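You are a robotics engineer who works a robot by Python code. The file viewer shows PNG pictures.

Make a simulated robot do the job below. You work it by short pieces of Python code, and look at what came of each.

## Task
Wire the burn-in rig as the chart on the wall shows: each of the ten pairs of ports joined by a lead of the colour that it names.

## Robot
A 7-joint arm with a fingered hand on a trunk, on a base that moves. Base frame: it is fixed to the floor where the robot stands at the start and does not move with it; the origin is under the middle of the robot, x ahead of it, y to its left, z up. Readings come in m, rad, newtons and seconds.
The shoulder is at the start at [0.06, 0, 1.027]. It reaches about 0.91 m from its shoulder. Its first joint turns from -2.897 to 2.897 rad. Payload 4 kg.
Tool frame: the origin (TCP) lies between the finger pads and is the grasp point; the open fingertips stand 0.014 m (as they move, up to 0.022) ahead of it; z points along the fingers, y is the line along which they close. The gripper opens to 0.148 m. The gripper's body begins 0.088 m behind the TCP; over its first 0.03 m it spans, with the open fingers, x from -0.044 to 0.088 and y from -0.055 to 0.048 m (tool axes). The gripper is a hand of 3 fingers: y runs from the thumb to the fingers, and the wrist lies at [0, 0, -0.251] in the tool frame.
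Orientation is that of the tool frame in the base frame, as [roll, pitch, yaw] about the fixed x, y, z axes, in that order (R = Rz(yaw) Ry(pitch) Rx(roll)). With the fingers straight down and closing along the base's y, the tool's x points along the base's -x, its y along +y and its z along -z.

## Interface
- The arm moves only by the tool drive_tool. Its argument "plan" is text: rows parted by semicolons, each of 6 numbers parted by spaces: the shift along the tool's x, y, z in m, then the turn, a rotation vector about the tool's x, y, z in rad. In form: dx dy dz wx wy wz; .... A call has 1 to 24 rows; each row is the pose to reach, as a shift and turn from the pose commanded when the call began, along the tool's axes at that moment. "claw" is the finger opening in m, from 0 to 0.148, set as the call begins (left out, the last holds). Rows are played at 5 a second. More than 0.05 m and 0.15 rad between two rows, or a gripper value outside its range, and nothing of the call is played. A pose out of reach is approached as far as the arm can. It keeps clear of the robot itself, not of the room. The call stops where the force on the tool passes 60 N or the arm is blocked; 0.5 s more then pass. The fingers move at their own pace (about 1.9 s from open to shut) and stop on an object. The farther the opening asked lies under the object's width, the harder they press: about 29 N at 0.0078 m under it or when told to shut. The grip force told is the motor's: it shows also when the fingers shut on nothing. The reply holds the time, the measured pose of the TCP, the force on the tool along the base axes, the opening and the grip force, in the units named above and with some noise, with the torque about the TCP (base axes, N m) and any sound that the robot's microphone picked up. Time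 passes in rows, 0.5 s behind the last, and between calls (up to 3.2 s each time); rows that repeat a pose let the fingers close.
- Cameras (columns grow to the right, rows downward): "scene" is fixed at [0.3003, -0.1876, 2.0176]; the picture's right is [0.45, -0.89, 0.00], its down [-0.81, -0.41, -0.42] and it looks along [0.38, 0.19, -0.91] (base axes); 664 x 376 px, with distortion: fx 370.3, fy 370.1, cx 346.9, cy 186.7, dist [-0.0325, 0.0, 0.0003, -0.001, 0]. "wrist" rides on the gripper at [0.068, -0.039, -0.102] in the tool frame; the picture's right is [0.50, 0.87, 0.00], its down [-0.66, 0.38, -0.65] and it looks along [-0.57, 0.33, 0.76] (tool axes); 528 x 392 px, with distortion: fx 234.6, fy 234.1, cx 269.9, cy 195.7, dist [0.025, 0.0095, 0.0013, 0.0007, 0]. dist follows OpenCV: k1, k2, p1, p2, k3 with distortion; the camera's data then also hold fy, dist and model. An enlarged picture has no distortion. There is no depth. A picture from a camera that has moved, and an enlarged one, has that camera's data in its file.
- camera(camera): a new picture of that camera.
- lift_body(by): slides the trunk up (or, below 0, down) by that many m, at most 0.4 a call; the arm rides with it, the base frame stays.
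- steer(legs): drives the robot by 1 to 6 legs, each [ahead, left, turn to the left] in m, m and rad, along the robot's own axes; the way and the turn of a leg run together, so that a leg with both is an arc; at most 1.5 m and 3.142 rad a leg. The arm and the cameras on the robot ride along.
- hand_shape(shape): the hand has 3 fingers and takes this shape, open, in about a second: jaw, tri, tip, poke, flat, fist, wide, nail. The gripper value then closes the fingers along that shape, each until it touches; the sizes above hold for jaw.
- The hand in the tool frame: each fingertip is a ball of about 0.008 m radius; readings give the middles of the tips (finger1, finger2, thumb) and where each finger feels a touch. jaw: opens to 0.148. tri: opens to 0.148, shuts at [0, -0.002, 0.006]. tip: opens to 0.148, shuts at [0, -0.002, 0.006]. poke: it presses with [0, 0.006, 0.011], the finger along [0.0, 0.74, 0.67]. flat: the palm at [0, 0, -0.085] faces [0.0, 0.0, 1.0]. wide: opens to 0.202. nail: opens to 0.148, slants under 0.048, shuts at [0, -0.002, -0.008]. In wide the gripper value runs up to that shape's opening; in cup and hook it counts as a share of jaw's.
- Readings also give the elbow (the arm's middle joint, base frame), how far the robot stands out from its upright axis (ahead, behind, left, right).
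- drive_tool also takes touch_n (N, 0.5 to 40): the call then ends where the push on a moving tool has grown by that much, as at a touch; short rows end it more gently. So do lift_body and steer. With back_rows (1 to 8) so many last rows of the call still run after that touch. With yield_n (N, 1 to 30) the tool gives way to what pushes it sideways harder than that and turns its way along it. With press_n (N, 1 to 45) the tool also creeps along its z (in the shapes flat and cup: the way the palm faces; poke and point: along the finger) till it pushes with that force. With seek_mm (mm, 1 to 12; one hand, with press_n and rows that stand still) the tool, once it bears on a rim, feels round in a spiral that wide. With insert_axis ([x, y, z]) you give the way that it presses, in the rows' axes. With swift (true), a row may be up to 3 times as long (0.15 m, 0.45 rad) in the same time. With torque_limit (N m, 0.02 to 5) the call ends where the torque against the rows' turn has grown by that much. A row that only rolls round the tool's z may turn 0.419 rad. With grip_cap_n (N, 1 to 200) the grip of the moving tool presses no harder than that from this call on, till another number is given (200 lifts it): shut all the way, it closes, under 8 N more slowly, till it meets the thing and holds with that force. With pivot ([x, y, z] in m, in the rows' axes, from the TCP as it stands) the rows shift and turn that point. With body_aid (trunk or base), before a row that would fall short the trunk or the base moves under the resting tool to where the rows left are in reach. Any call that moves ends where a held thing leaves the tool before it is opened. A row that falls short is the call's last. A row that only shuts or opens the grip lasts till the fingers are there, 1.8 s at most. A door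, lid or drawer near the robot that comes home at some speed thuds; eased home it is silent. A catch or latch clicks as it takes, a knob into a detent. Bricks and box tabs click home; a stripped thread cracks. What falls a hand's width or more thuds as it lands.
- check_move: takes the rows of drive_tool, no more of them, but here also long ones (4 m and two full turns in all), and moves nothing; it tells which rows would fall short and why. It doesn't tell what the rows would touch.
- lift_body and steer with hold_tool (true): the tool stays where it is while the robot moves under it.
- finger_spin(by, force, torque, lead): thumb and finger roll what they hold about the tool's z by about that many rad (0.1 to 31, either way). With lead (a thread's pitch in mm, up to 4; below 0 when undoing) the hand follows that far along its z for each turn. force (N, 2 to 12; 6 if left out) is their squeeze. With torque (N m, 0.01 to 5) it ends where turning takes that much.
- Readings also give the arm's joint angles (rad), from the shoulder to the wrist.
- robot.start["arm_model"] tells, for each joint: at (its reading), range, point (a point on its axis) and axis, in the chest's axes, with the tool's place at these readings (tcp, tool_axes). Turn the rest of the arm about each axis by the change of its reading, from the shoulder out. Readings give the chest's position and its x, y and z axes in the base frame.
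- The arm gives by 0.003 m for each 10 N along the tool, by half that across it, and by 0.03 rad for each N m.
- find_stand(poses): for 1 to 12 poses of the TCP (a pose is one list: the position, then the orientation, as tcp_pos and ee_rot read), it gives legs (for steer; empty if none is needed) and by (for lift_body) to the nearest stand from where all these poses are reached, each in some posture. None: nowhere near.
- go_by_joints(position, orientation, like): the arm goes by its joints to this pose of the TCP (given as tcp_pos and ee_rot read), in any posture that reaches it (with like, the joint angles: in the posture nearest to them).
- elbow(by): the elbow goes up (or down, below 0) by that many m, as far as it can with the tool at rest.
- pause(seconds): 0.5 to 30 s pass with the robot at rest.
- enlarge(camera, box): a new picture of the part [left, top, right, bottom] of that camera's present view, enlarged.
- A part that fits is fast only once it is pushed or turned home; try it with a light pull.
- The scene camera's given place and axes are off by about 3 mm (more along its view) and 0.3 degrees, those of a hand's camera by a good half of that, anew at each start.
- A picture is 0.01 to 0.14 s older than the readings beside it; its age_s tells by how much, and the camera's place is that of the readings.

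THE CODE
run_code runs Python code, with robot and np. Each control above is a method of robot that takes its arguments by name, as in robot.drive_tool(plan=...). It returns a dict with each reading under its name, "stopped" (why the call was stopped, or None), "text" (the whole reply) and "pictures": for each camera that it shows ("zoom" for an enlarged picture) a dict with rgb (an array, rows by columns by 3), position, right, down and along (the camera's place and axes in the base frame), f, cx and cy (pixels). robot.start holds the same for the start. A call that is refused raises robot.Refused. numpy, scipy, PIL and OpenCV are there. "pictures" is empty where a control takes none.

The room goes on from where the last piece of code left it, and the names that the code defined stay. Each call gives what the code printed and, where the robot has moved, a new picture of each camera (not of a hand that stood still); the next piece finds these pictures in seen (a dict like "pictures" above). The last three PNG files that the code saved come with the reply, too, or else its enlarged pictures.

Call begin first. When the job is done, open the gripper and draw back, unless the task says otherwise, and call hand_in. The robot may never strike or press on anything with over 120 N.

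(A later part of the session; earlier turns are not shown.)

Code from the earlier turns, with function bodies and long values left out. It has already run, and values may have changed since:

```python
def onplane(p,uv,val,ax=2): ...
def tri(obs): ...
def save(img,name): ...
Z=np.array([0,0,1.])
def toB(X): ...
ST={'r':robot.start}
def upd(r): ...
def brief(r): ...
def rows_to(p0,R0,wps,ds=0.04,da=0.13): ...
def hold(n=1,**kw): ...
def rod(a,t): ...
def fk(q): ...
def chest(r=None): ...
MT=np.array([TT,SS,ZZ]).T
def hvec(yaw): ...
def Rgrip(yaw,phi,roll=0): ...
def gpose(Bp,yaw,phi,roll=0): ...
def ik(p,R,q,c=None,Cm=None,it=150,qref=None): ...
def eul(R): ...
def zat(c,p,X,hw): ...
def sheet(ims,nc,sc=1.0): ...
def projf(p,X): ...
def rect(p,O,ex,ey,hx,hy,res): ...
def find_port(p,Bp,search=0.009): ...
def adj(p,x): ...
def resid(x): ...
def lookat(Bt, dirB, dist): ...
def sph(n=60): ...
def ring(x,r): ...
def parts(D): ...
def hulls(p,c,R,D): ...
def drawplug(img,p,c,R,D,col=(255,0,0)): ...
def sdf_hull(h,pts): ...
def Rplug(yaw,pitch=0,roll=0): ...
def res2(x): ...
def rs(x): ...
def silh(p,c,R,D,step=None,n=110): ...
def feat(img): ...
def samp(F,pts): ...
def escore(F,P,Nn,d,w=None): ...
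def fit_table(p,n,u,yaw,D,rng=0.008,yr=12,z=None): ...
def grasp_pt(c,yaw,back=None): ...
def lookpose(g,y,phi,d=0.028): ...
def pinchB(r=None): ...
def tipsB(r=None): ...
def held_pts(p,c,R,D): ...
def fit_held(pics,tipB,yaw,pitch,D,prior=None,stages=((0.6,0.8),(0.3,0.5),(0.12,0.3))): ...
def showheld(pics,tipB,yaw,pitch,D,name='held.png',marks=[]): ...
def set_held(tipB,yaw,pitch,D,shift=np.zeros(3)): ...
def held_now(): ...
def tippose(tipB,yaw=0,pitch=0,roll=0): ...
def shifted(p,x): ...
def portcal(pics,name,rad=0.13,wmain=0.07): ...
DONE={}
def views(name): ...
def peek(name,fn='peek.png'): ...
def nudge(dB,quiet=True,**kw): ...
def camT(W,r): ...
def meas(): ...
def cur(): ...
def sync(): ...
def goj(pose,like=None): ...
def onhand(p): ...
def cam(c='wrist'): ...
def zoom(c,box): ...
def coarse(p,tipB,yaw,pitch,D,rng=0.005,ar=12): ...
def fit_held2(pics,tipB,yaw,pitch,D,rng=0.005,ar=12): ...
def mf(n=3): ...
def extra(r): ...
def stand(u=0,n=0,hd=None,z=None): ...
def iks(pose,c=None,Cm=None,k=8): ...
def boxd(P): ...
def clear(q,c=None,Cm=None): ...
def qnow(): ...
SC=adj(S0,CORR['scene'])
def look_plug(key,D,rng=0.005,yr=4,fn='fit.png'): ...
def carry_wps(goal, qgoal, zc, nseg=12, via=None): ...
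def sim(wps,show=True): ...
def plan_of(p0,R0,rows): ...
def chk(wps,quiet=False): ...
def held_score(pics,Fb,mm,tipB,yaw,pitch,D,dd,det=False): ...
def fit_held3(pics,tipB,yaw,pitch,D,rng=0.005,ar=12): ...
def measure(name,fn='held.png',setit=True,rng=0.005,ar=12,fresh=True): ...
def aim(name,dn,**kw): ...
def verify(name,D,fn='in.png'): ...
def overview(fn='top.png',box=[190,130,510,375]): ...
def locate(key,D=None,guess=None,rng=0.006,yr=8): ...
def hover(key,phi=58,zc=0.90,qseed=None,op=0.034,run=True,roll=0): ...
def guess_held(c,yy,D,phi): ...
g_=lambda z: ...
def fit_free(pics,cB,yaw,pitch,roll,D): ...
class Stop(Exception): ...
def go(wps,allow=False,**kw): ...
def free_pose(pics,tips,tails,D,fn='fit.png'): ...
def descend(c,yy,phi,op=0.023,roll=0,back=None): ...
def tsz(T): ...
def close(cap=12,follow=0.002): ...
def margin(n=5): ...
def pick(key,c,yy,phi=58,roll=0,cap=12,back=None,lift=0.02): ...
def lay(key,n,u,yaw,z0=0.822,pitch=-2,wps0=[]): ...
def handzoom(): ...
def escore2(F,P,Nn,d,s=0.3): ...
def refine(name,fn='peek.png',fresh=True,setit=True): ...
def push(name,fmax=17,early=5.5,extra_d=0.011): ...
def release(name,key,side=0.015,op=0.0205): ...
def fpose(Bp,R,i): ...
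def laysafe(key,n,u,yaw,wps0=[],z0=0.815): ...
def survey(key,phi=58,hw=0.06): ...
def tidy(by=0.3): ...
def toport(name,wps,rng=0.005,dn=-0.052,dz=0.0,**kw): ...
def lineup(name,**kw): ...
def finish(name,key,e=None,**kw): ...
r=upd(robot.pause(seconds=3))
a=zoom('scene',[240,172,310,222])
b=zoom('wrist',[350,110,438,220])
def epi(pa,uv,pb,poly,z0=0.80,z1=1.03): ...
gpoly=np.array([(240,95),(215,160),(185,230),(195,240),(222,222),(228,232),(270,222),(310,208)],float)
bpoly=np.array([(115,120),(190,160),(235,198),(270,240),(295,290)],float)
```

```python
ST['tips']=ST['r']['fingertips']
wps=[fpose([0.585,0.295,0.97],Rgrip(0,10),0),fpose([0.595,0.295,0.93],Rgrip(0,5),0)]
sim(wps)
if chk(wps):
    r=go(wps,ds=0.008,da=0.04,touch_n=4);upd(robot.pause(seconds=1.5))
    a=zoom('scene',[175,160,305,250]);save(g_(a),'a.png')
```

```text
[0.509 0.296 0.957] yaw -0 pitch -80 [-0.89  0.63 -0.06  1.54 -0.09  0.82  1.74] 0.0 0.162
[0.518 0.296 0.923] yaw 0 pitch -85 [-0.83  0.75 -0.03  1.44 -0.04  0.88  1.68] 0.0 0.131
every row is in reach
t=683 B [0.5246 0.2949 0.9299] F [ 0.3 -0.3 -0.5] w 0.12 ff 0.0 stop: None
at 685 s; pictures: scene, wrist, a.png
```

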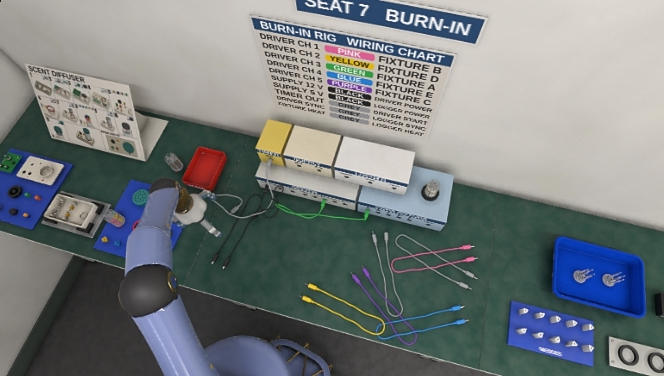

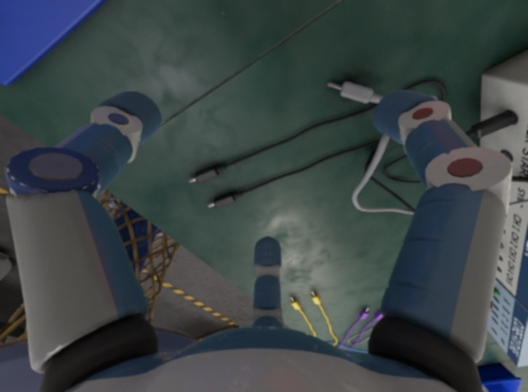

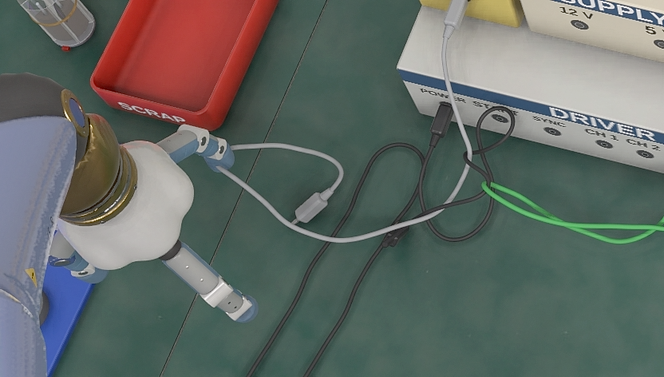

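```python
wps=[fpose([0.59,0.31,0.88],Rgrip(0,-8),0),fpose([0.58,0.315,0.84],Rgrip(0,-17),0)]
sim(wps)
if chk(wps):
    r=go(wps,ds=0.008,da=0.04,touch_n=4);upd(robot.pause(seconds=1.5))
    a=zoom('scene',[175,160,305,250]);save(g_(a),'a.png')
```

```text
[0.514 0.311 0.891] yaw 180 pitch -82 [-0.76  0.96  0.05  1.15  0.04  1.15  1.61] 0.0 0.093
[0.506 0.316 0.863] yaw -180 pitch -73 [-0.73  1.14  0.08  0.93  0.09  1.33  1.58] 0.0 0.06
every row is in reach
t=688 B [0.5151 0.3164 0.8661] F [-0.5  0.3  0.5] w 0.12 ff 0.0 stop: None
at 690 s; pictures: scene, wrist, a.png
```

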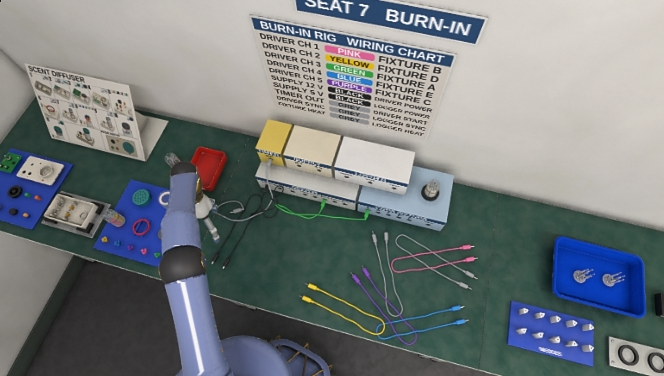

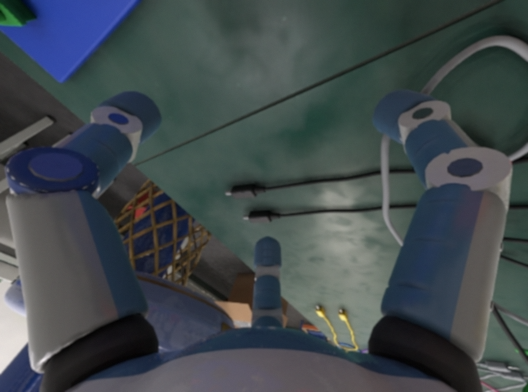

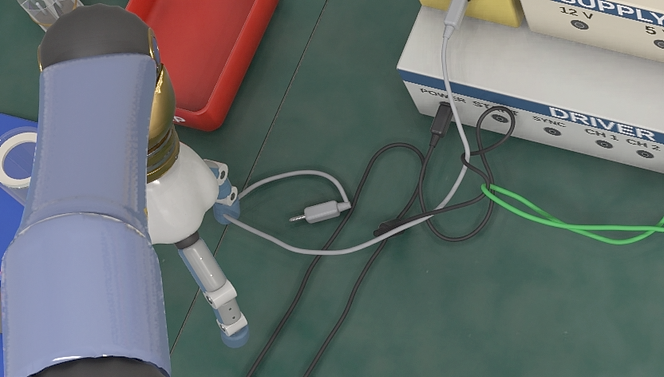

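```python
r=nudge([0,0.01,0.03],ds=0.006,touch_n=3);upd(robot.pause(seconds=1))
b=zoom('scene',[175,160,305,250]);save(g_(b),'a.png')
```

```text
at 693 s; pictures: scene, wrist, a.png
```

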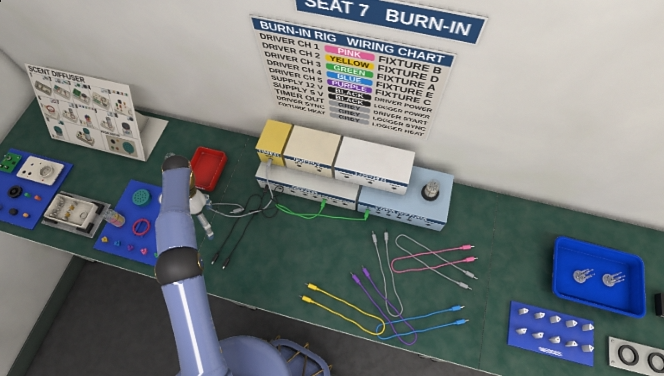

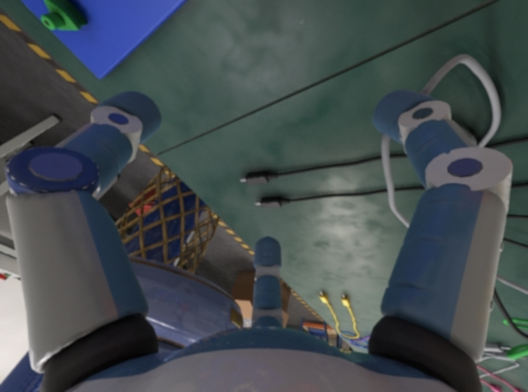

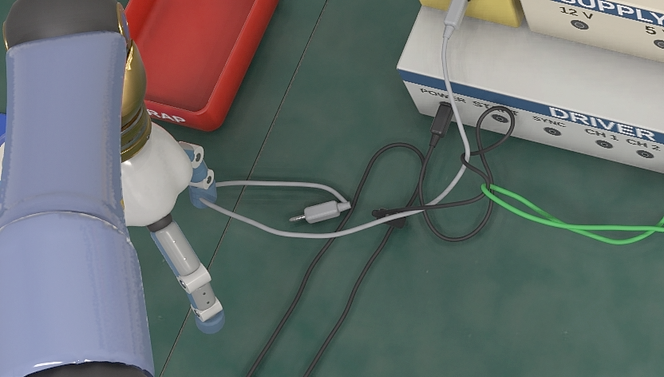

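```python
a=zoom('wrist',[360,60,480,190]);save(g_(a),'a.png')
b=zoom('scene',[195,185,245,215]);save(g_(b),'b.png');print(ST['r']['text'])
```

```text
time: 692.5
tcp_pos: [0.4339, 0.4259, 0.8963]
ee_rot: [-2.991, 0.254, 0.756]
contact_force: [-0.1, 0.1, 0.2]
mean force: [0.06, 0.02, -0.05]
wrist_torque: [-0.01, 0.0, 0.03]
width: 0.12
finger_force: 0.2
shape: tri
fingertips: [[0.0582, 0.0343, 0.0063], [-0.0589, 0.034, 0.0057], [-0.0003, -0.0677, 0.0057]]
joint angles: [-0.744, 1.108, 0.089, 0.881, 0.082, 1.401, 1.602]
elbow: [0.2945, 0.2174, 1.234]
trunk travel left (down, up): [-0.552, 0.038]
robot x, y, heading: [0.0025, -0.0014, 0.005]
stands out: [0.568, 0.285, 0.538, 0.261]
chest position: [0.0008, 0.001, 1.116]
chest axes: [[1.0, 0.0, -0.0001], [0.0, 1.0, -0.0002], [0.0001, 0.0002, 1.0]]
at 693 s; pictures: a.png, b.png
```

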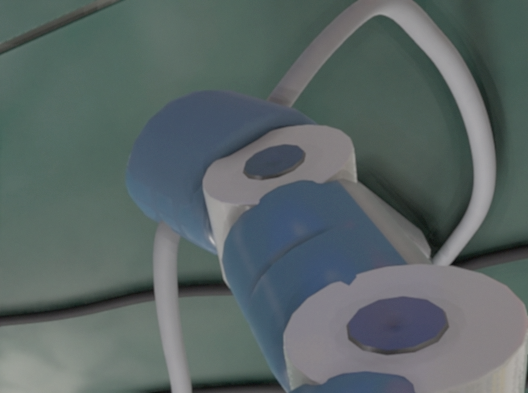

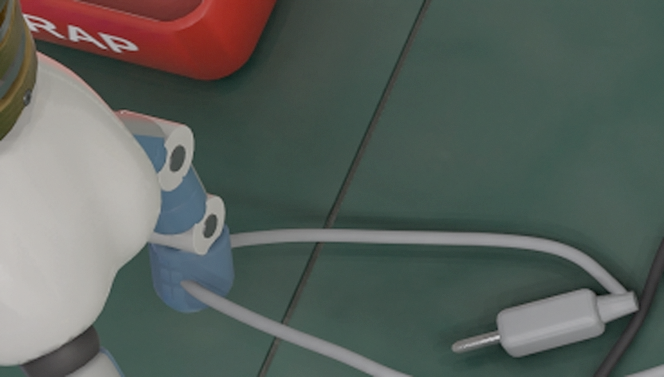

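```python
def epi2(pa,uv,pb,poly):
    zs_=np.arange(0.80,0.92,0.0002);X=np.array([onplane(pa,uv,z) for z in zs_]);q=projf(pb,X)
    P=np.concatenate([np.linspace(poly[i],poly[i+1],60) for i in range(len(poly)-1)]);d=np.linalg.norm(q[:,None]-P[None],axis=2).min(1);i=d.argmin();return X[i],round(d[i],1)
s1=np.array([(172,200),(168,228),(166,290),(173,350),(181,392)],float);s2=np.array([(265,125),(282,98),(320,48),(360,12),(385,2),(420,25),(460,85),(485,160),(478,215),(440,262)],float)
tip=cur()[0]+cur()[1]@np.array(ST['r']['fingertips'][0]);print('tip',toB(tip),projf(b,tip),projf(a,tip))
for nm,poly,pts in (('s1',s1,[(187,288),(220,304),(260,324),(310,346)]),('s2',s2,[(234,240),(270,237),(310,236),(400,238),(540,244)])):
    for uv in pts:
        X,d=epi2(b,uv,a,poly);print(nm,uv,d,'B',np.round(toB(X-tip)*1e3,1),'tsz',np.round(MT.T@cur()[1].T@(X-tip)*1e3,1))
```

```text
tip [0.579  0.3251 0.87  ] [194.5862 276.7819] [180.3114 168.8577]
s1 (187, 288) 19.7 B [-5.7 -3.3  8. ] tsz [-7.8  3.3 -6. ]
s1 (220, 304) 11.1 B [-5.5 -9.6 -0.2] tsz [-5.2  9.6  1.8]
s1 (260, 324) 2.8 B [ -5.2 -17.3 -10.6] tsz [-1.9 17.3 11.7]
s1 (310, 346) 0.1 B [ -8.2 -33.8  -8.6] tsz [-5.4 33.8 10.6]
s2 (234, 240) 0.2 B [ 16.2   0.1 -12.4] tsz [19.1 -0.1  7.1]
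s2 (270, 237) 0.2 B [ 24.   -1.7 -27.8] tsz [31.1  1.7 19.6]
s2 (310, 236) 0.1 B [ 31.3  -5.5 -42. ] tsz [42.3  5.5 31. ]
s2 (400, 238) 0.2 B [ 42.9 -21.5 -61. ] tsz [58.8 21.5 45.8]
s2 (540, 244) 0.3 B [ 47.2 -65.8 -48.4] tsz [59.3 65.8 32.5]
at 693 s; pictures: none, as the robot has not moved
```

```python
wps=[fpose([0.58,0.32,0.88],Rgrip(0,15),0),fpose([0.58,0.315,0.915],Rgrip(0,55),0)]
sim(wps);print([toB(p+np.array(ST['tips'])@R.T) for p,R in wps])
if chk(wps):
    r=go(wps,ds=0.008,da=0.06,touch_n=4);upd(robot.pause(seconds=1.5))
    a=zoom('scene',[175,160,305,250]);save(g_(a),'a.png')
```

```text
[0.505 0.321 0.86 ] yaw 0 pitch -75 [-1.02  0.8  -0.15  1.61 -0.13  0.54  1.87] 0.0 0.061
[0.536 0.316 0.852] yaw -0 pitch -35 [-1.86  1.28 -0.99  1.92  0.   -0.12  2.42] 0.0 0.021
[array([[0.58  , 0.32  , 0.88  ],
       [0.4809, 0.2618, 0.8537],
       [0.4808, 0.3792, 0.8537]]), array([[0.58  , 0.315 , 0.915 ],
       [0.5209, 0.2568, 0.8312],
       [0.5209, 0.3742, 0.8311]])]
every row is in reach
t=697 B [0.5342 0.3168 0.8638] F [-0.5 -0.4 -0.1] w 0.1199 ff 0.2 stop: None
at 699 s; pictures: scene, wrist, a.png
```

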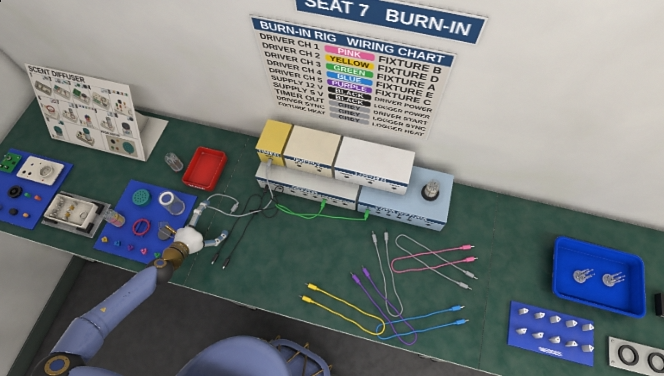

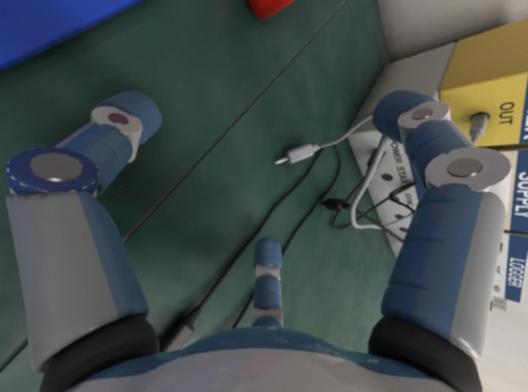

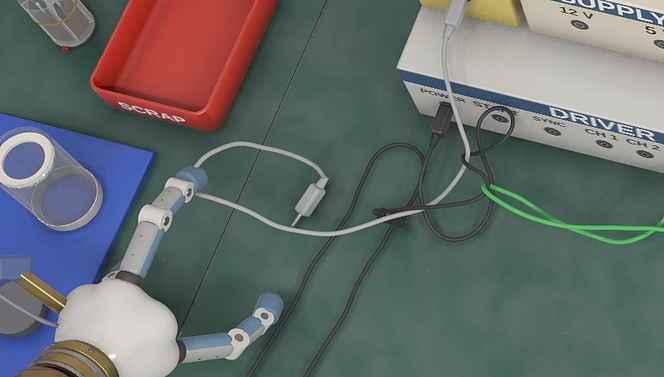

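```python
r=nudge([0,-0.03,0.025],ds=0.008)
ims=[]
r=hold(4,claw=0.148);upd(robot.pause(seconds=1));ims.append(g_(zoom('scene',[175,160,305,250])))
r=hold(6,claw=0.05);upd(robot.pause(seconds=1));ims.append(g_(zoom('scene',[175,160,305,250])))
save(sheet(ims,2),'a.png')
b=zoom('wrist',[260,100,400,204]);save(g_(b),'b.png')
```

```text
at 707 s; pictures: scene, wrist, a.png, b.png
```

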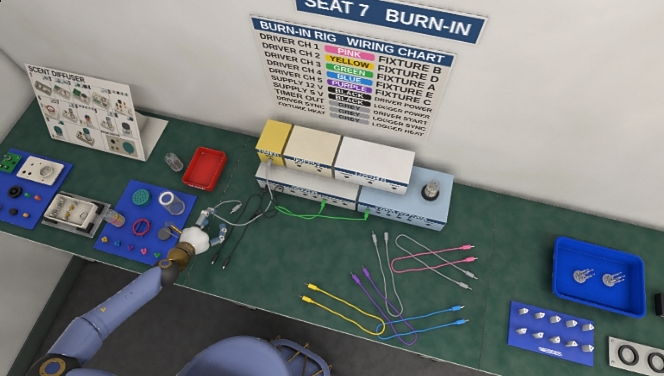

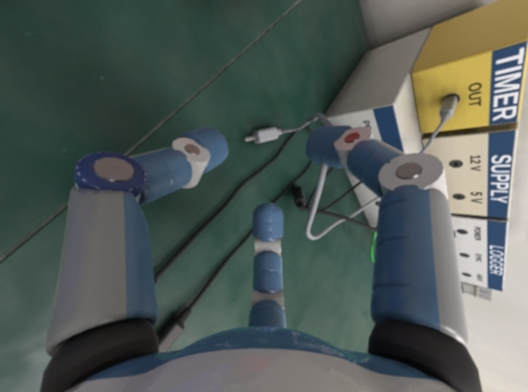

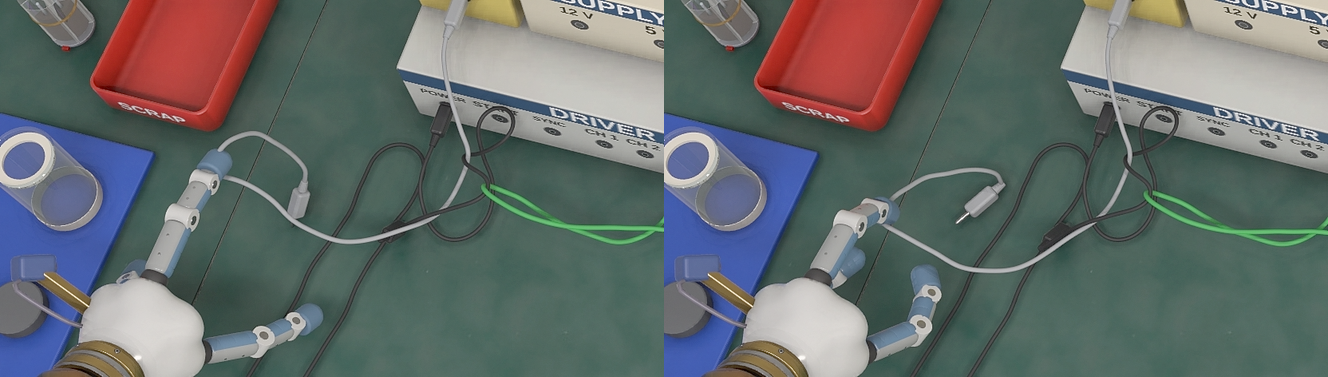

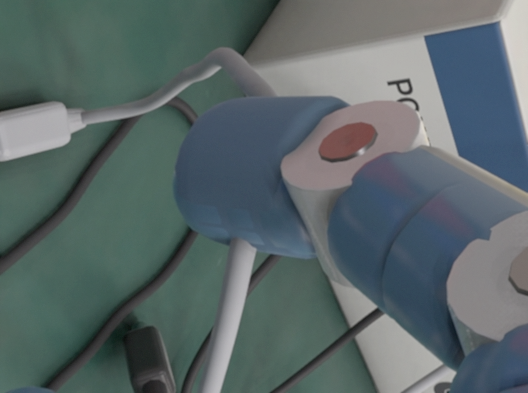

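```python
ims=[]
r=hold(1,claw=0.0,grip_cap_n=15);r=hold(5);print(r['fingertips'],r['finger_force'],r.get('touch'));ims.append(g_(zoom('wrist',[200,110,340,214])))
r=hold(5,claw=0.05);upd(robot.pause(seconds=1));ims.append(g_(zoom('wrist',[260,100,400,204])))
save(sheet(ims,2),'b.png');save(g_(zoom('scene',[175,160,305,250])),'a.png')
```

```text
[[0.0033, 0.0022, 0.0079], [-0.0044, 0.0041, 0.0078], [0.0003, -0.0056, 0.0072]] 15.1 None
at 713 s; pictures: scene, wrist, b.png, a.png
```

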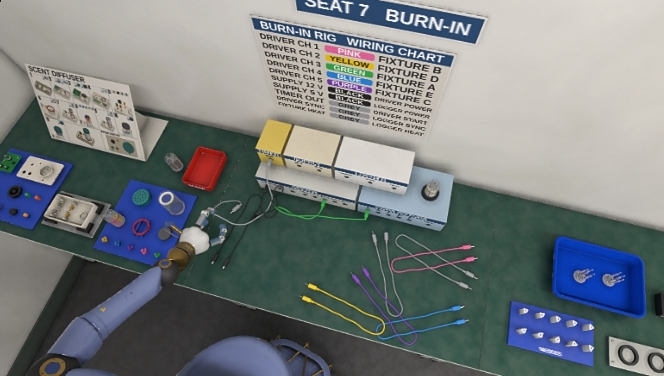

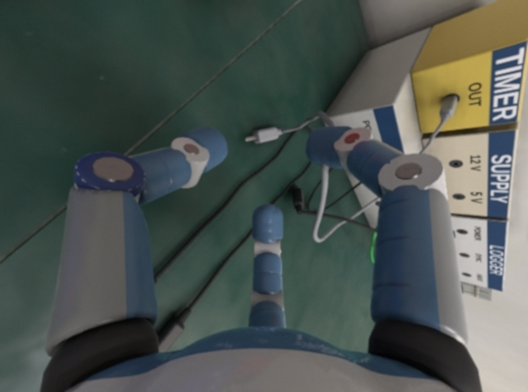

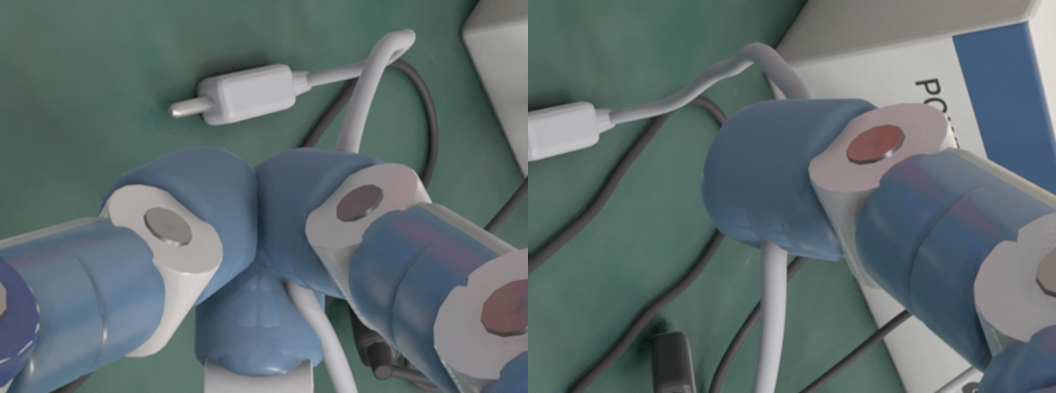

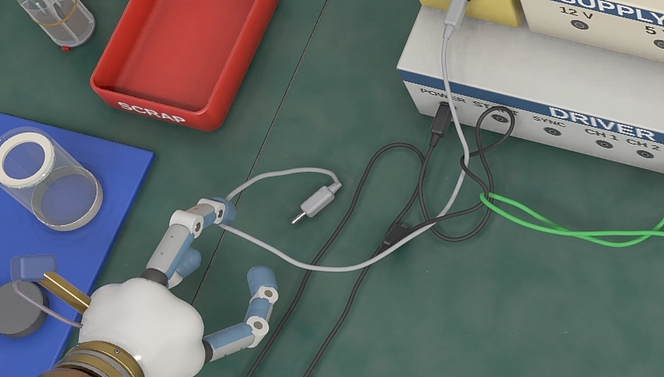

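```python
r=hold(2);ST['tips']=r['fingertips']
R=Rgrip(60,30)
wps=[fpose([0.53,0.29,0.89],Rgrip(20,45),0),fpose([0.50,0.29,0.875],R,0)]
sim(wps)
assert chk(wps+[fpose([0.40,0.35,0.87],R,0)])
r=go(wps,ds=0.008,da=0.06,touch_n=3)
dv=np.array([-0.87,0.5,0]);log=[]
for i in range(18):
    r=nudge(dv*0.006,ds=0.003,touch_n=4);f,r=mf(3);log.append(np.round(f,1).tolist())
    if np.linalg.norm(f)>3.0 or extra(r): break
print(log,tipsB()[0]);save(g_(zoom('scene',[175,170,305,280])),'a.png')
```

```text
[0.503 0.28  0.861] yaw 20 pitch -45 [-1.65  0.96 -0.87  2.18 -0.39 -0.5   2.19] 0.0 0.082
[0.482 0.259 0.855] yaw 60 pitch -60 [-1.23  0.81 -0.72  2.07 -1.37 -0.72  2.12] 0.0 0.106
every row is in reach
t=718 B [0.4847 0.2632 0.8654] F [ 0.2 -0.9  0.4] w 0.0503 ff 0.1 stop: None
[[0.8, -0.9, -0.2], [0.4, -0.3, -0.0], [0.2, -0.2, -0.4], [0.3, -0.5, -0.2], [0.7, -0.4, -0.0], [0.8, -0.5, -0.1], [0.7, -0.9, -0.4], [0.7, -0.3, -0.3], [3.1, -2.3, -0.3]] [0.4538 0.3169 0.8756]
at 735 s; pictures: scene, wrist, a.png
```

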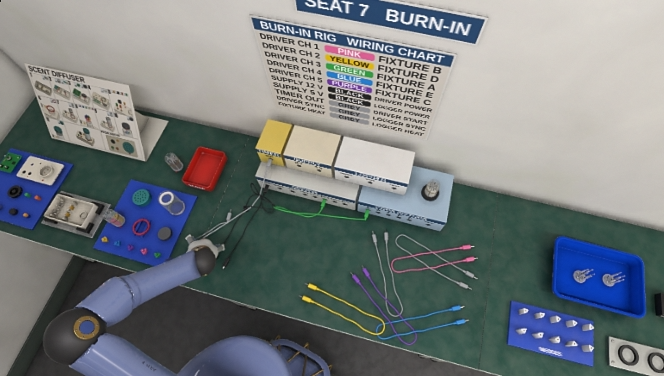

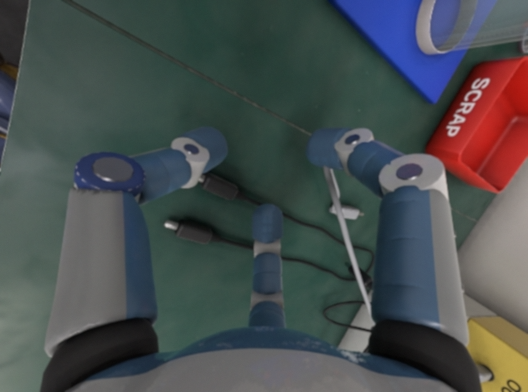

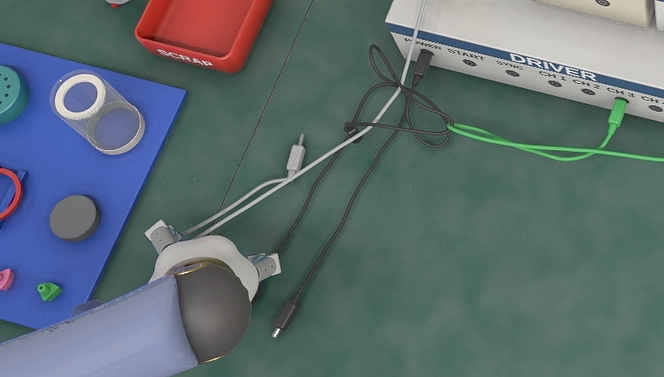

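```python
ims=[g_(zoom('wrist',[280,110,400,230]))]
log=[]
for i in range(14):
    r=upd(robot.pause(seconds=1.5));f=toB(np.array(r['mean force']));log.append(round(float(np.linalg.norm(f)),1))
    if np.linalg.norm(f)<1.0 or extra(r): print(extra(r));break
    if np.linalg.norm(f)<5.5:
        r=nudge(dv*0.001)
        if extra(r):break
print(log,tipsB()[0],r['fingertips'])
ims.append(g_(zoom('wrist',[280,110,400,230])));save(sheet(ims,2),'a.png')
```

```text
[]
[5.2, 2.1, 0.7] [0.4511 0.3172 0.8762] [[0.0282, 0.0171, 0.006], [-0.0289, 0.0176, 0.0065], [-0.0005, -0.0333, 0.0062]]
at 740 s; pictures: scene, wrist, a.png
```

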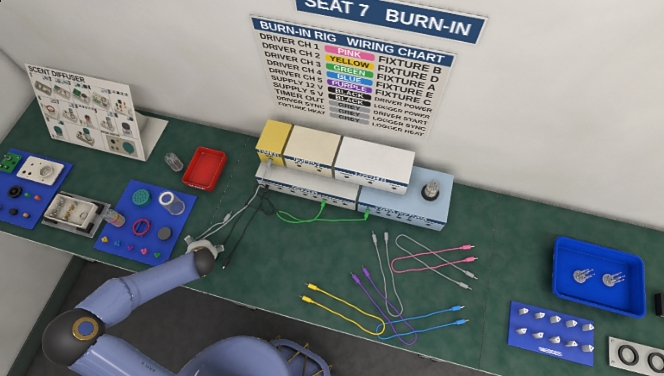

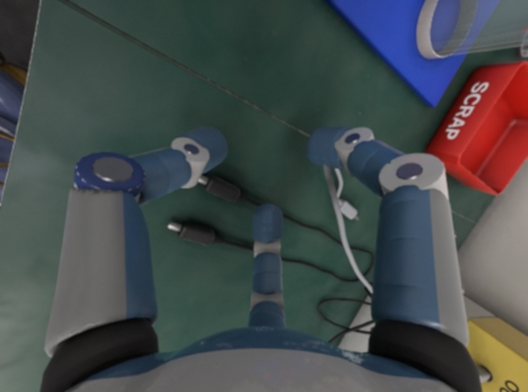

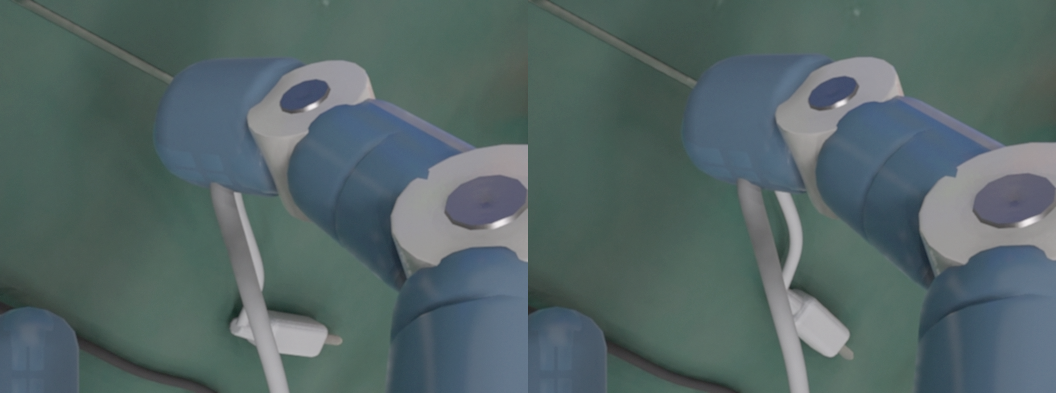

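```python
def pull(dv,fmax=6.5,nmax=40):
    log=[];peak=0
    for i in range(nmax):
        r=upd(robot.pause(seconds=0.6));f=float(np.linalg.norm(r['mean force']));log.append(round(f,1))
        if extra(r): print(extra(r));break
        if peak>2.5 and f<1.3: print('slipped');break
        peak=max(peak,f)
        if f>fmax: print('limit');break
        r=nudge(np.array(dv)*(0.004 if f<1.3 else 0.001),ds=0.002)
        if extra(r):break
    print(log,np.round(tipsB()[0],3));return peak
pk=pull(dv)
a=zoom('wrist',[280,110,400,230]);save(g_(a),'a.png');save(g_(zoom('scene',[175,170,305,280])),'b.png')
```

```text
limit
[0.2, 0.3, 0.9, 2.0, 2.5, 2.6, 4.1, 3.8, 4.2, 4.6, 4.8, 5.7, 6.6] [0.433 0.328 0.875]
at 756 s; pictures: scene, wrist, a.png, b.png
```

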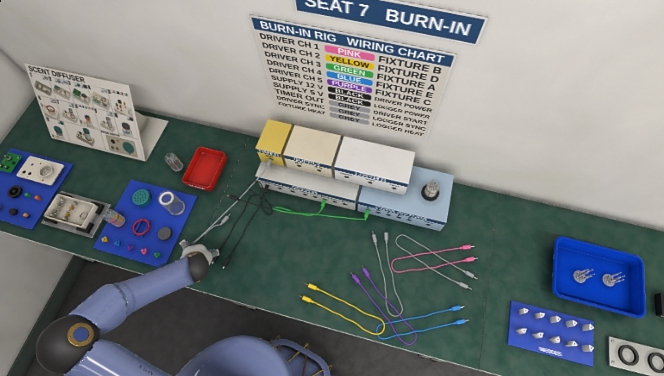

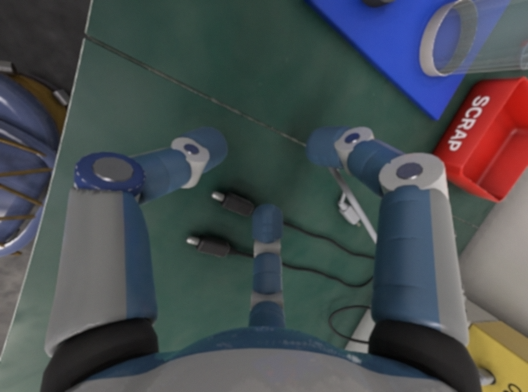

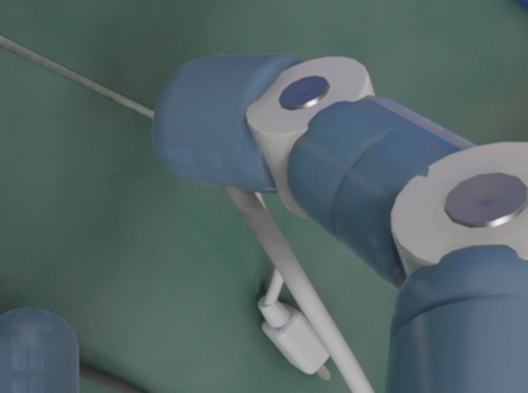

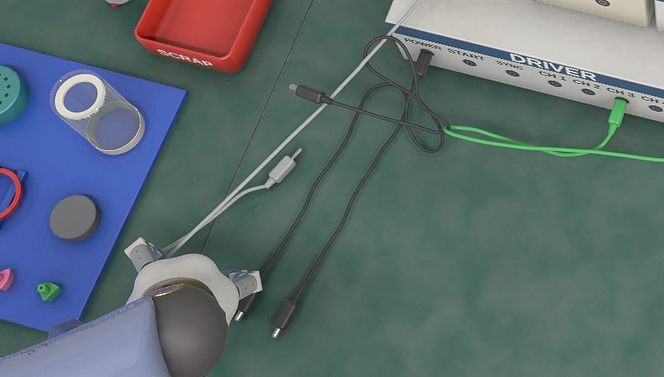

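```python
r=nudge(-dv*0.035,ds=0.01)
t1=tipsB()[0];print(t1)
r=hold(5,claw=0.11);r=hold(1);ST['tips']=r['fingertips'];t1=tipsB()[0];print(t1)
wps=[fpose([0.48,0.30,0.92],Rgrip(30,40),0),fpose([0.47,0.295,0.955],Rgrip(0,55),0),fpose([0.46,0.295,0.965],Rgrip(-25,68),0)]
sim(wps);print([np.round(toB(p+np.array(ST['tips'])@R.T),3).tolist() for p,R in wps])
assert chk(wps+[fpose([0.41,0.32,0.965],Rgrip(-25,68),0)])
r=go(wps,ds=0.008,da=0.06,touch_n=3)
if not r['stopped']:
    pk=pull([-0.9,0.42,0.1])
a=zoom('wrist',[340,60,480,200]);save(g_(a),'a.png');save(g_(zoom('scene',[165,170,305,280])),'b.png')
```

```text
[0.4607 0.313  0.8764]
[0.4741 0.3348 0.8915]
[0.433 0.273 0.874] yaw 30 pitch -50 [-1.71  0.8  -0.88  2.37 -0.54 -0.57  2.09] 0.0 0.105
[0.429 0.295 0.897] yaw -0 pitch -35 [-2.2   1.13 -1.07  2.23  0.28 -0.09  2.19] 0.0 0.07
[0.436 0.306 0.899] yaw -25 pitch -22 [-2.29  1.66 -1.33  1.81  0.5   0.66  2.47] 0.0 0.031
[[[0.48, 0.3, 0.92], [0.445, 0.218, 0.86], [0.39, 0.311, 0.86]], [[0.47, 0.295, 0.955], [0.416, 0.242, 0.878], [0.415, 0.349, 0.878]], [[0.46, 0.295, 0.965], [0.406, 0.262, 0.878], [0.45, 0.359, 0.878]]]
every row is in reach
t=769 B [0.4322 0.3073 0.9088] F [ 0.1 -0.3  0.1] w 0.1098 ff 0.0 stop: None
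limit
[0.7, 0.7, 0.7, 0.7, 1.5, 1.9, 2.3, 3.2, 3.3, 3.8, 3.8, 4.9, 5.4, 6.2, 6.6] [0.438 0.306 0.967]
at 787 s; pictures: scene, wrist, a.png, b.png
```

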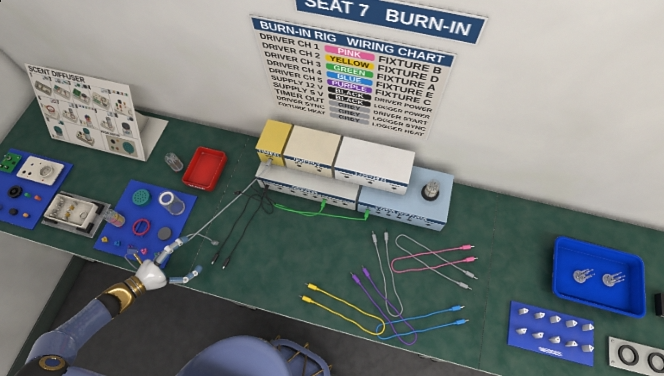

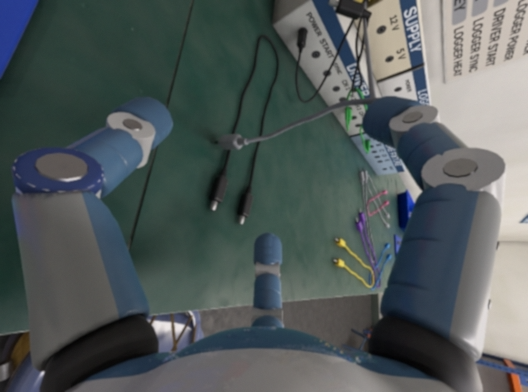

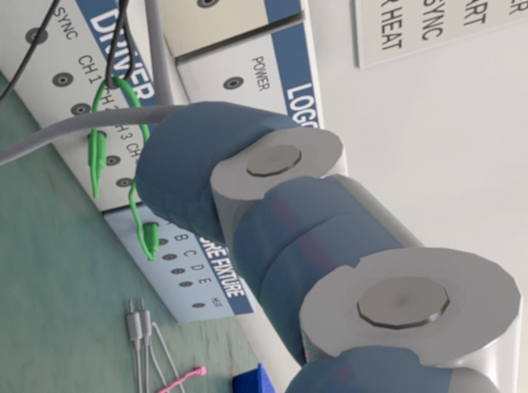

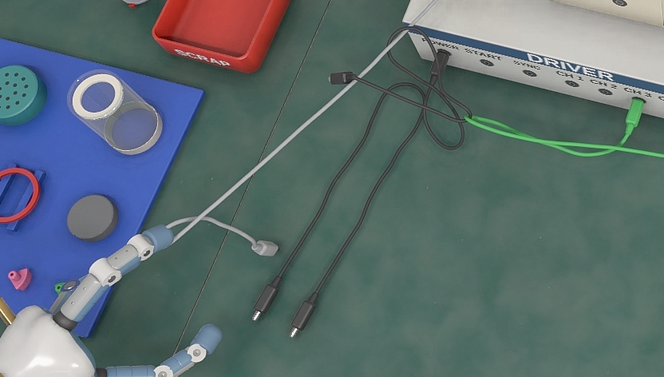

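```python
def tens(s=1.0):
    r=upd(robot.pause(seconds=s))
    if extra(r):print(extra(r))
    return round(float(np.linalg.norm(r['mean force'])),2)
print([tens(10) for i in range(3)])
p0,R0=cur();tipw=p0+R0@np.array(ST['tips'][0]);sd=hvec(-25)
def rot_about_tip(ax,deg):
    R=rod(ax,np.radians(deg))@R0;return tipw-R@np.array(ST['tips'][0]),R
for ax,d in ((sd,25),(Z,20)):
    wps=[rot_about_tip(ax,d),rot_about_tip(ax,0),rot_about_tip(ax,-d*0.6),rot_about_tip(ax,0)];print(sim(wps,False));
    if chk(wps):
        for w in wps:
            r=go(w,da=0.05,ds=0.01,quiet=True);print(tens(),end=' ')
a=zoom('wrist',[340,60,480,200]);save(g_(a),'a.png');uv=projf(SC,tipw);save(g_(zoom('scene',[uv[0]-25,uv[1]-20,uv[0]+35,uv[1]+15])),'b.png')
```

```text
[6.83, 6.9, 6.74]
0.033
every row is in reach
6.81 6.67 7.01 6.85 0.033
every row is in reach
4.58 6.0 7.57 6.88
at 839 s; pictures: scene, wrist, a.png, b.png
```

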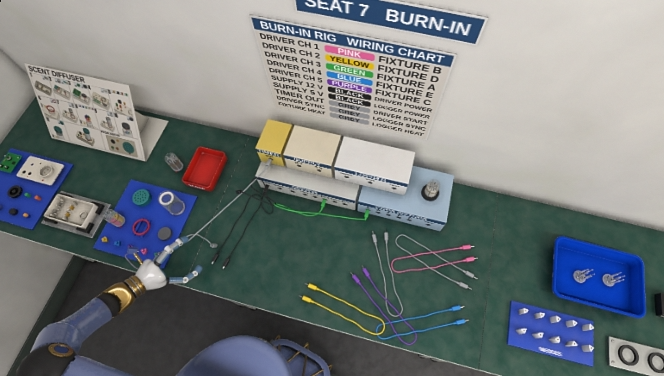

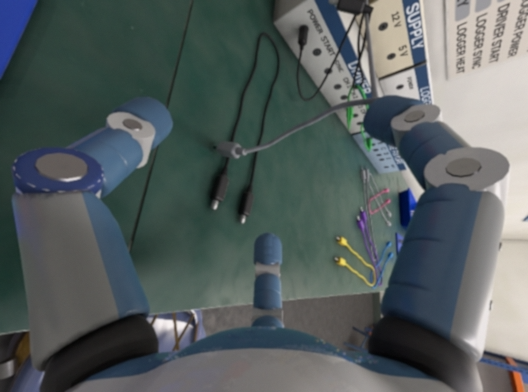

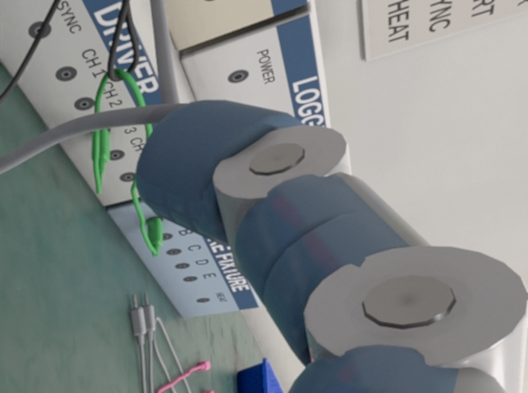

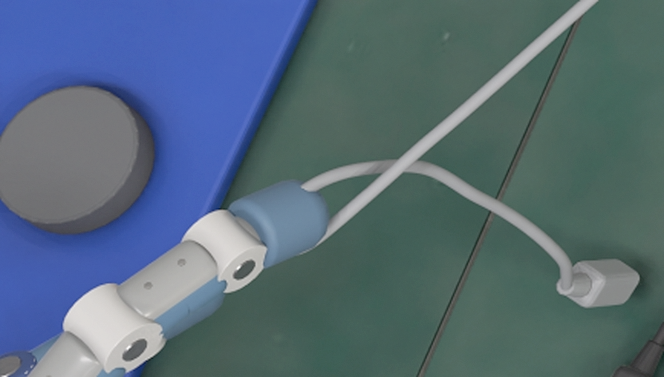

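```python
r=nudge([0.04,-0.02,-0.005],ds=0.01)
r=hold(4,claw=0.08);r=hold(1);ST['tips']=r['fingertips'];print(tipsB()[0],qnow())
wps=[fpose([0.485,0.28,0.935],Rgrip(-10,45),0),fpose([0.485,0.28,0.91],Rgrip(20,15),0),fpose([0.485,0.28,0.895],Rgrip(70,-12),0),fpose([0.485,0.28,0.895],Rgrip(115,-15),0),fpose([0.48,0.28,0.895],Rgrip(155,-5),0)]
sim(wps)
assert chk(wps+[fpose([0.41,0.32,0.895],Rgrip(155,-5),0)])
r=go(wps,ds=0.008,da=0.08,touch_n=3);tidy()
save(cam()['rgb'],'c.png')
if not r['stopped']:
    pk=pull([-0.9,0.42,0.0],fmax=7)
a=zoom('wrist',[300,80,450,220]);save(g_(a),'a.png');save(g_(zoom('scene',[165,170,305,280])),'b.png')
```

```text
[0.4707 0.2869 0.9497] [-1.691  0.984 -0.407  1.826  1.997 -0.956  0.541]
[0.445 0.287 0.895] yaw -10 pitch -45 [-1.52  0.68 -0.37  2.09  1.76 -0.51  0.41] 0.0 0.078
[0.433 0.262 0.895] yaw 20 pitch -75 [-0.55  0.54  0.39  2.03  2.43 -0.44 -1.16] 0.0 0.125
[0.466 0.228 0.907] yaw -110 pitch -78 [-0.31  0.9   0.79  1.55  2.39 -1.21 -2.21] 0.0 0.116
[0.508 0.23  0.91 ] yaw -65 pitch -75 [-0.25  0.98  0.96  1.56  2.07 -1.27 -2.81] 0.0 0.127
[0.531 0.256 0.9  ] yaw -25 pitch -85 [-0.03  1.44  1.53  1.53  1.62 -1.56 -3.  ] 0.1369 0.124
would fall short: row 5, 6 (row 5: joint 7 at its end (1 is at the shoulder); short by 0.016 m and 0.436 rad; another posture of the arm reaches the last pose; with body_aid the robot looks for a place from which the rows are in reach)
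Traceback (most recent call last):
  File "code98", line 6, in <module>
    assert chk(wps+[fpose([0.41,0.32,0.895],Rgrip(155,-5),0)])
           ~~~^^^^^^^^^^^^^^^^^^^^^^^^^^^^^^^^^^^^^^^^^^^^^^^^
AssertionError
at 843 s; pictures: scene, wrist
```

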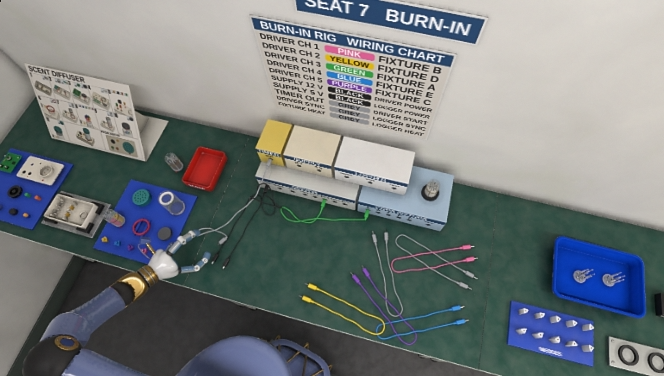

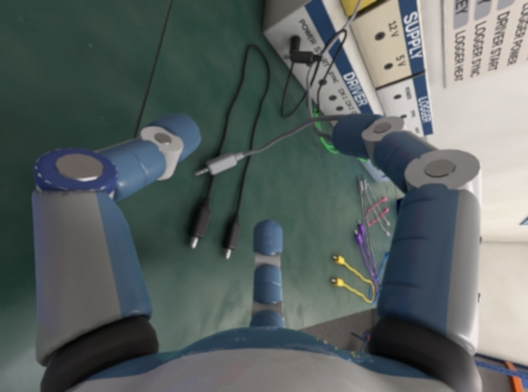

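```python
best=None
for yaw in range(-10,31,5):
    for ph in range(20,56,3):
        q,e=ik(*fpose([0.485,0.28,0.935],Rgrip(yaw,ph),0),qnow(),it=34)
        if e<1e-3 and (best is None or abs(q[5])<best[0]): best=(abs(q[5]),yaw,ph,q)
print(best)
pose=fpose([0.485,0.28,0.935],Rgrip(best[1],best[2]),0)
r=go(pose,ds=0.008,da=0.05,touch_n=3);q0=qnow();print(q0)
qs=q0.copy();qs[6]=q0[6]+q0[4];qs[4]=0;qs[5]=0.03
q1,e=ik(*pose,qs,it=30);print(q1,e)
c0,Cm=chest();print([np.round(np.linalg.norm(c0+Cm@fk(q0+(q1-q0)*s)[0]-pose[0]),3) for s in np.linspace(0,1,9)])
```

```text
(np.float64(0.022356541507695945), 25, 29, array([-1.1225,  0.4427, -0.2633,  2.238 ,  0.7307, -0.0224,  0.5769]))
t=848 B [0.4415 0.2614 0.9179] F [-0.3  0.9 -0.4] w 0.0799 ff 0.0 stop: None
[-1.138  0.44  -0.274  2.243  0.768 -0.023  0.545]
[-1.1535  0.4481 -0.2991  2.2378 -0.0008 -0.0179  1.3151] 6.955372545397122e-07
[np.float64(0.002), np.float64(0.002), np.float64(0.002), np.float64(0.001), np.float64(0.001), np.float64(0.001), np.float64(0.001), np.float64(0.0), np.float64(0.0)]
at 848 s; pictures: scene, wrist
```

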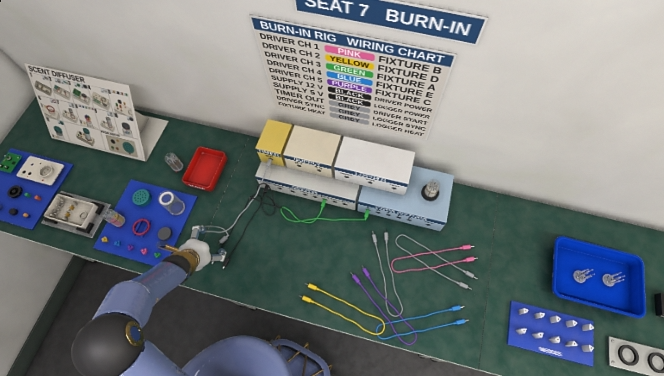

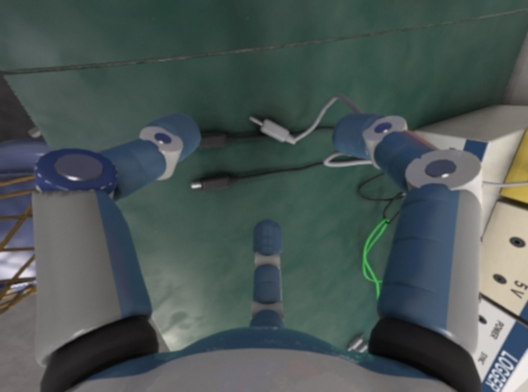

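```python
wps=[fpose([0.485,0.28,0.92],Rgrip(28,12),0),fpose([0.485,0.28,0.895],Rgrip(70,-12),0),fpose([0.485,0.28,0.895],Rgrip(115,-15),0),fpose([0.48,0.28,0.895],Rgrip(155,-5),0)]
sim(wps)
assert chk(wps+[fpose([0.41,0.32,0.895],Rgrip(155,-5),0)])
r=go(wps,ds=0.008,da=0.08,touch_n=3);print(qnow())
save(cam()['rgb'],'c.png')
if not r['stopped']:
    pk=pull([-0.9,0.42,0.0],fmax=7)
a=zoom('wrist',[300,80,450,220]);save(g_(a),'a.png');save(g_(zoom('scene',[165,170,305,280])),'b.png')
```

```text
[0.436 0.254 0.908] yaw 28 pitch -78 [-1.37  0.59 -0.66  1.99  0.66  0.54  0.63] 0.0 0.137
[0.466 0.228 0.907] yaw -110 pitch -78 [-1.18  0.81 -0.54  1.55  0.29  1.05  0.2 ] 0.0 0.116
[0.508 0.23  0.91 ] yaw -65 pitch -75 [-1.13  0.78 -0.41  1.56  0.03  0.9  -0.37] 0.0 0.127
[0.531 0.256 0.9  ] yaw -25 pitch -85 [-0.85  0.75 -0.11  1.53  0.    0.81 -1.1 ] 0.0 0.124
every row is in reach
t=856 B [0.5207 0.2603 0.9054] F [ 0.1 -0.1 -0.2] w 0.08 ff 0.0 stop: None
[-0.848  0.75  -0.105  1.532 -0.003  0.815 -1.094]
limit
[0.3, 0.2, 0.1, 0.2, 0.4, 0.2, 0.3, 0.3, 0.3, 0.5, 0.7, 0.5, 0.8, 1.1, 2.3, 3.0, 3.3, 4.7, 4.6, 5.6, 6.3, 7.2] [0.425 0.305 0.896]
at 884 s; pictures: scene, wrist, c.png, a.png, b.png
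```

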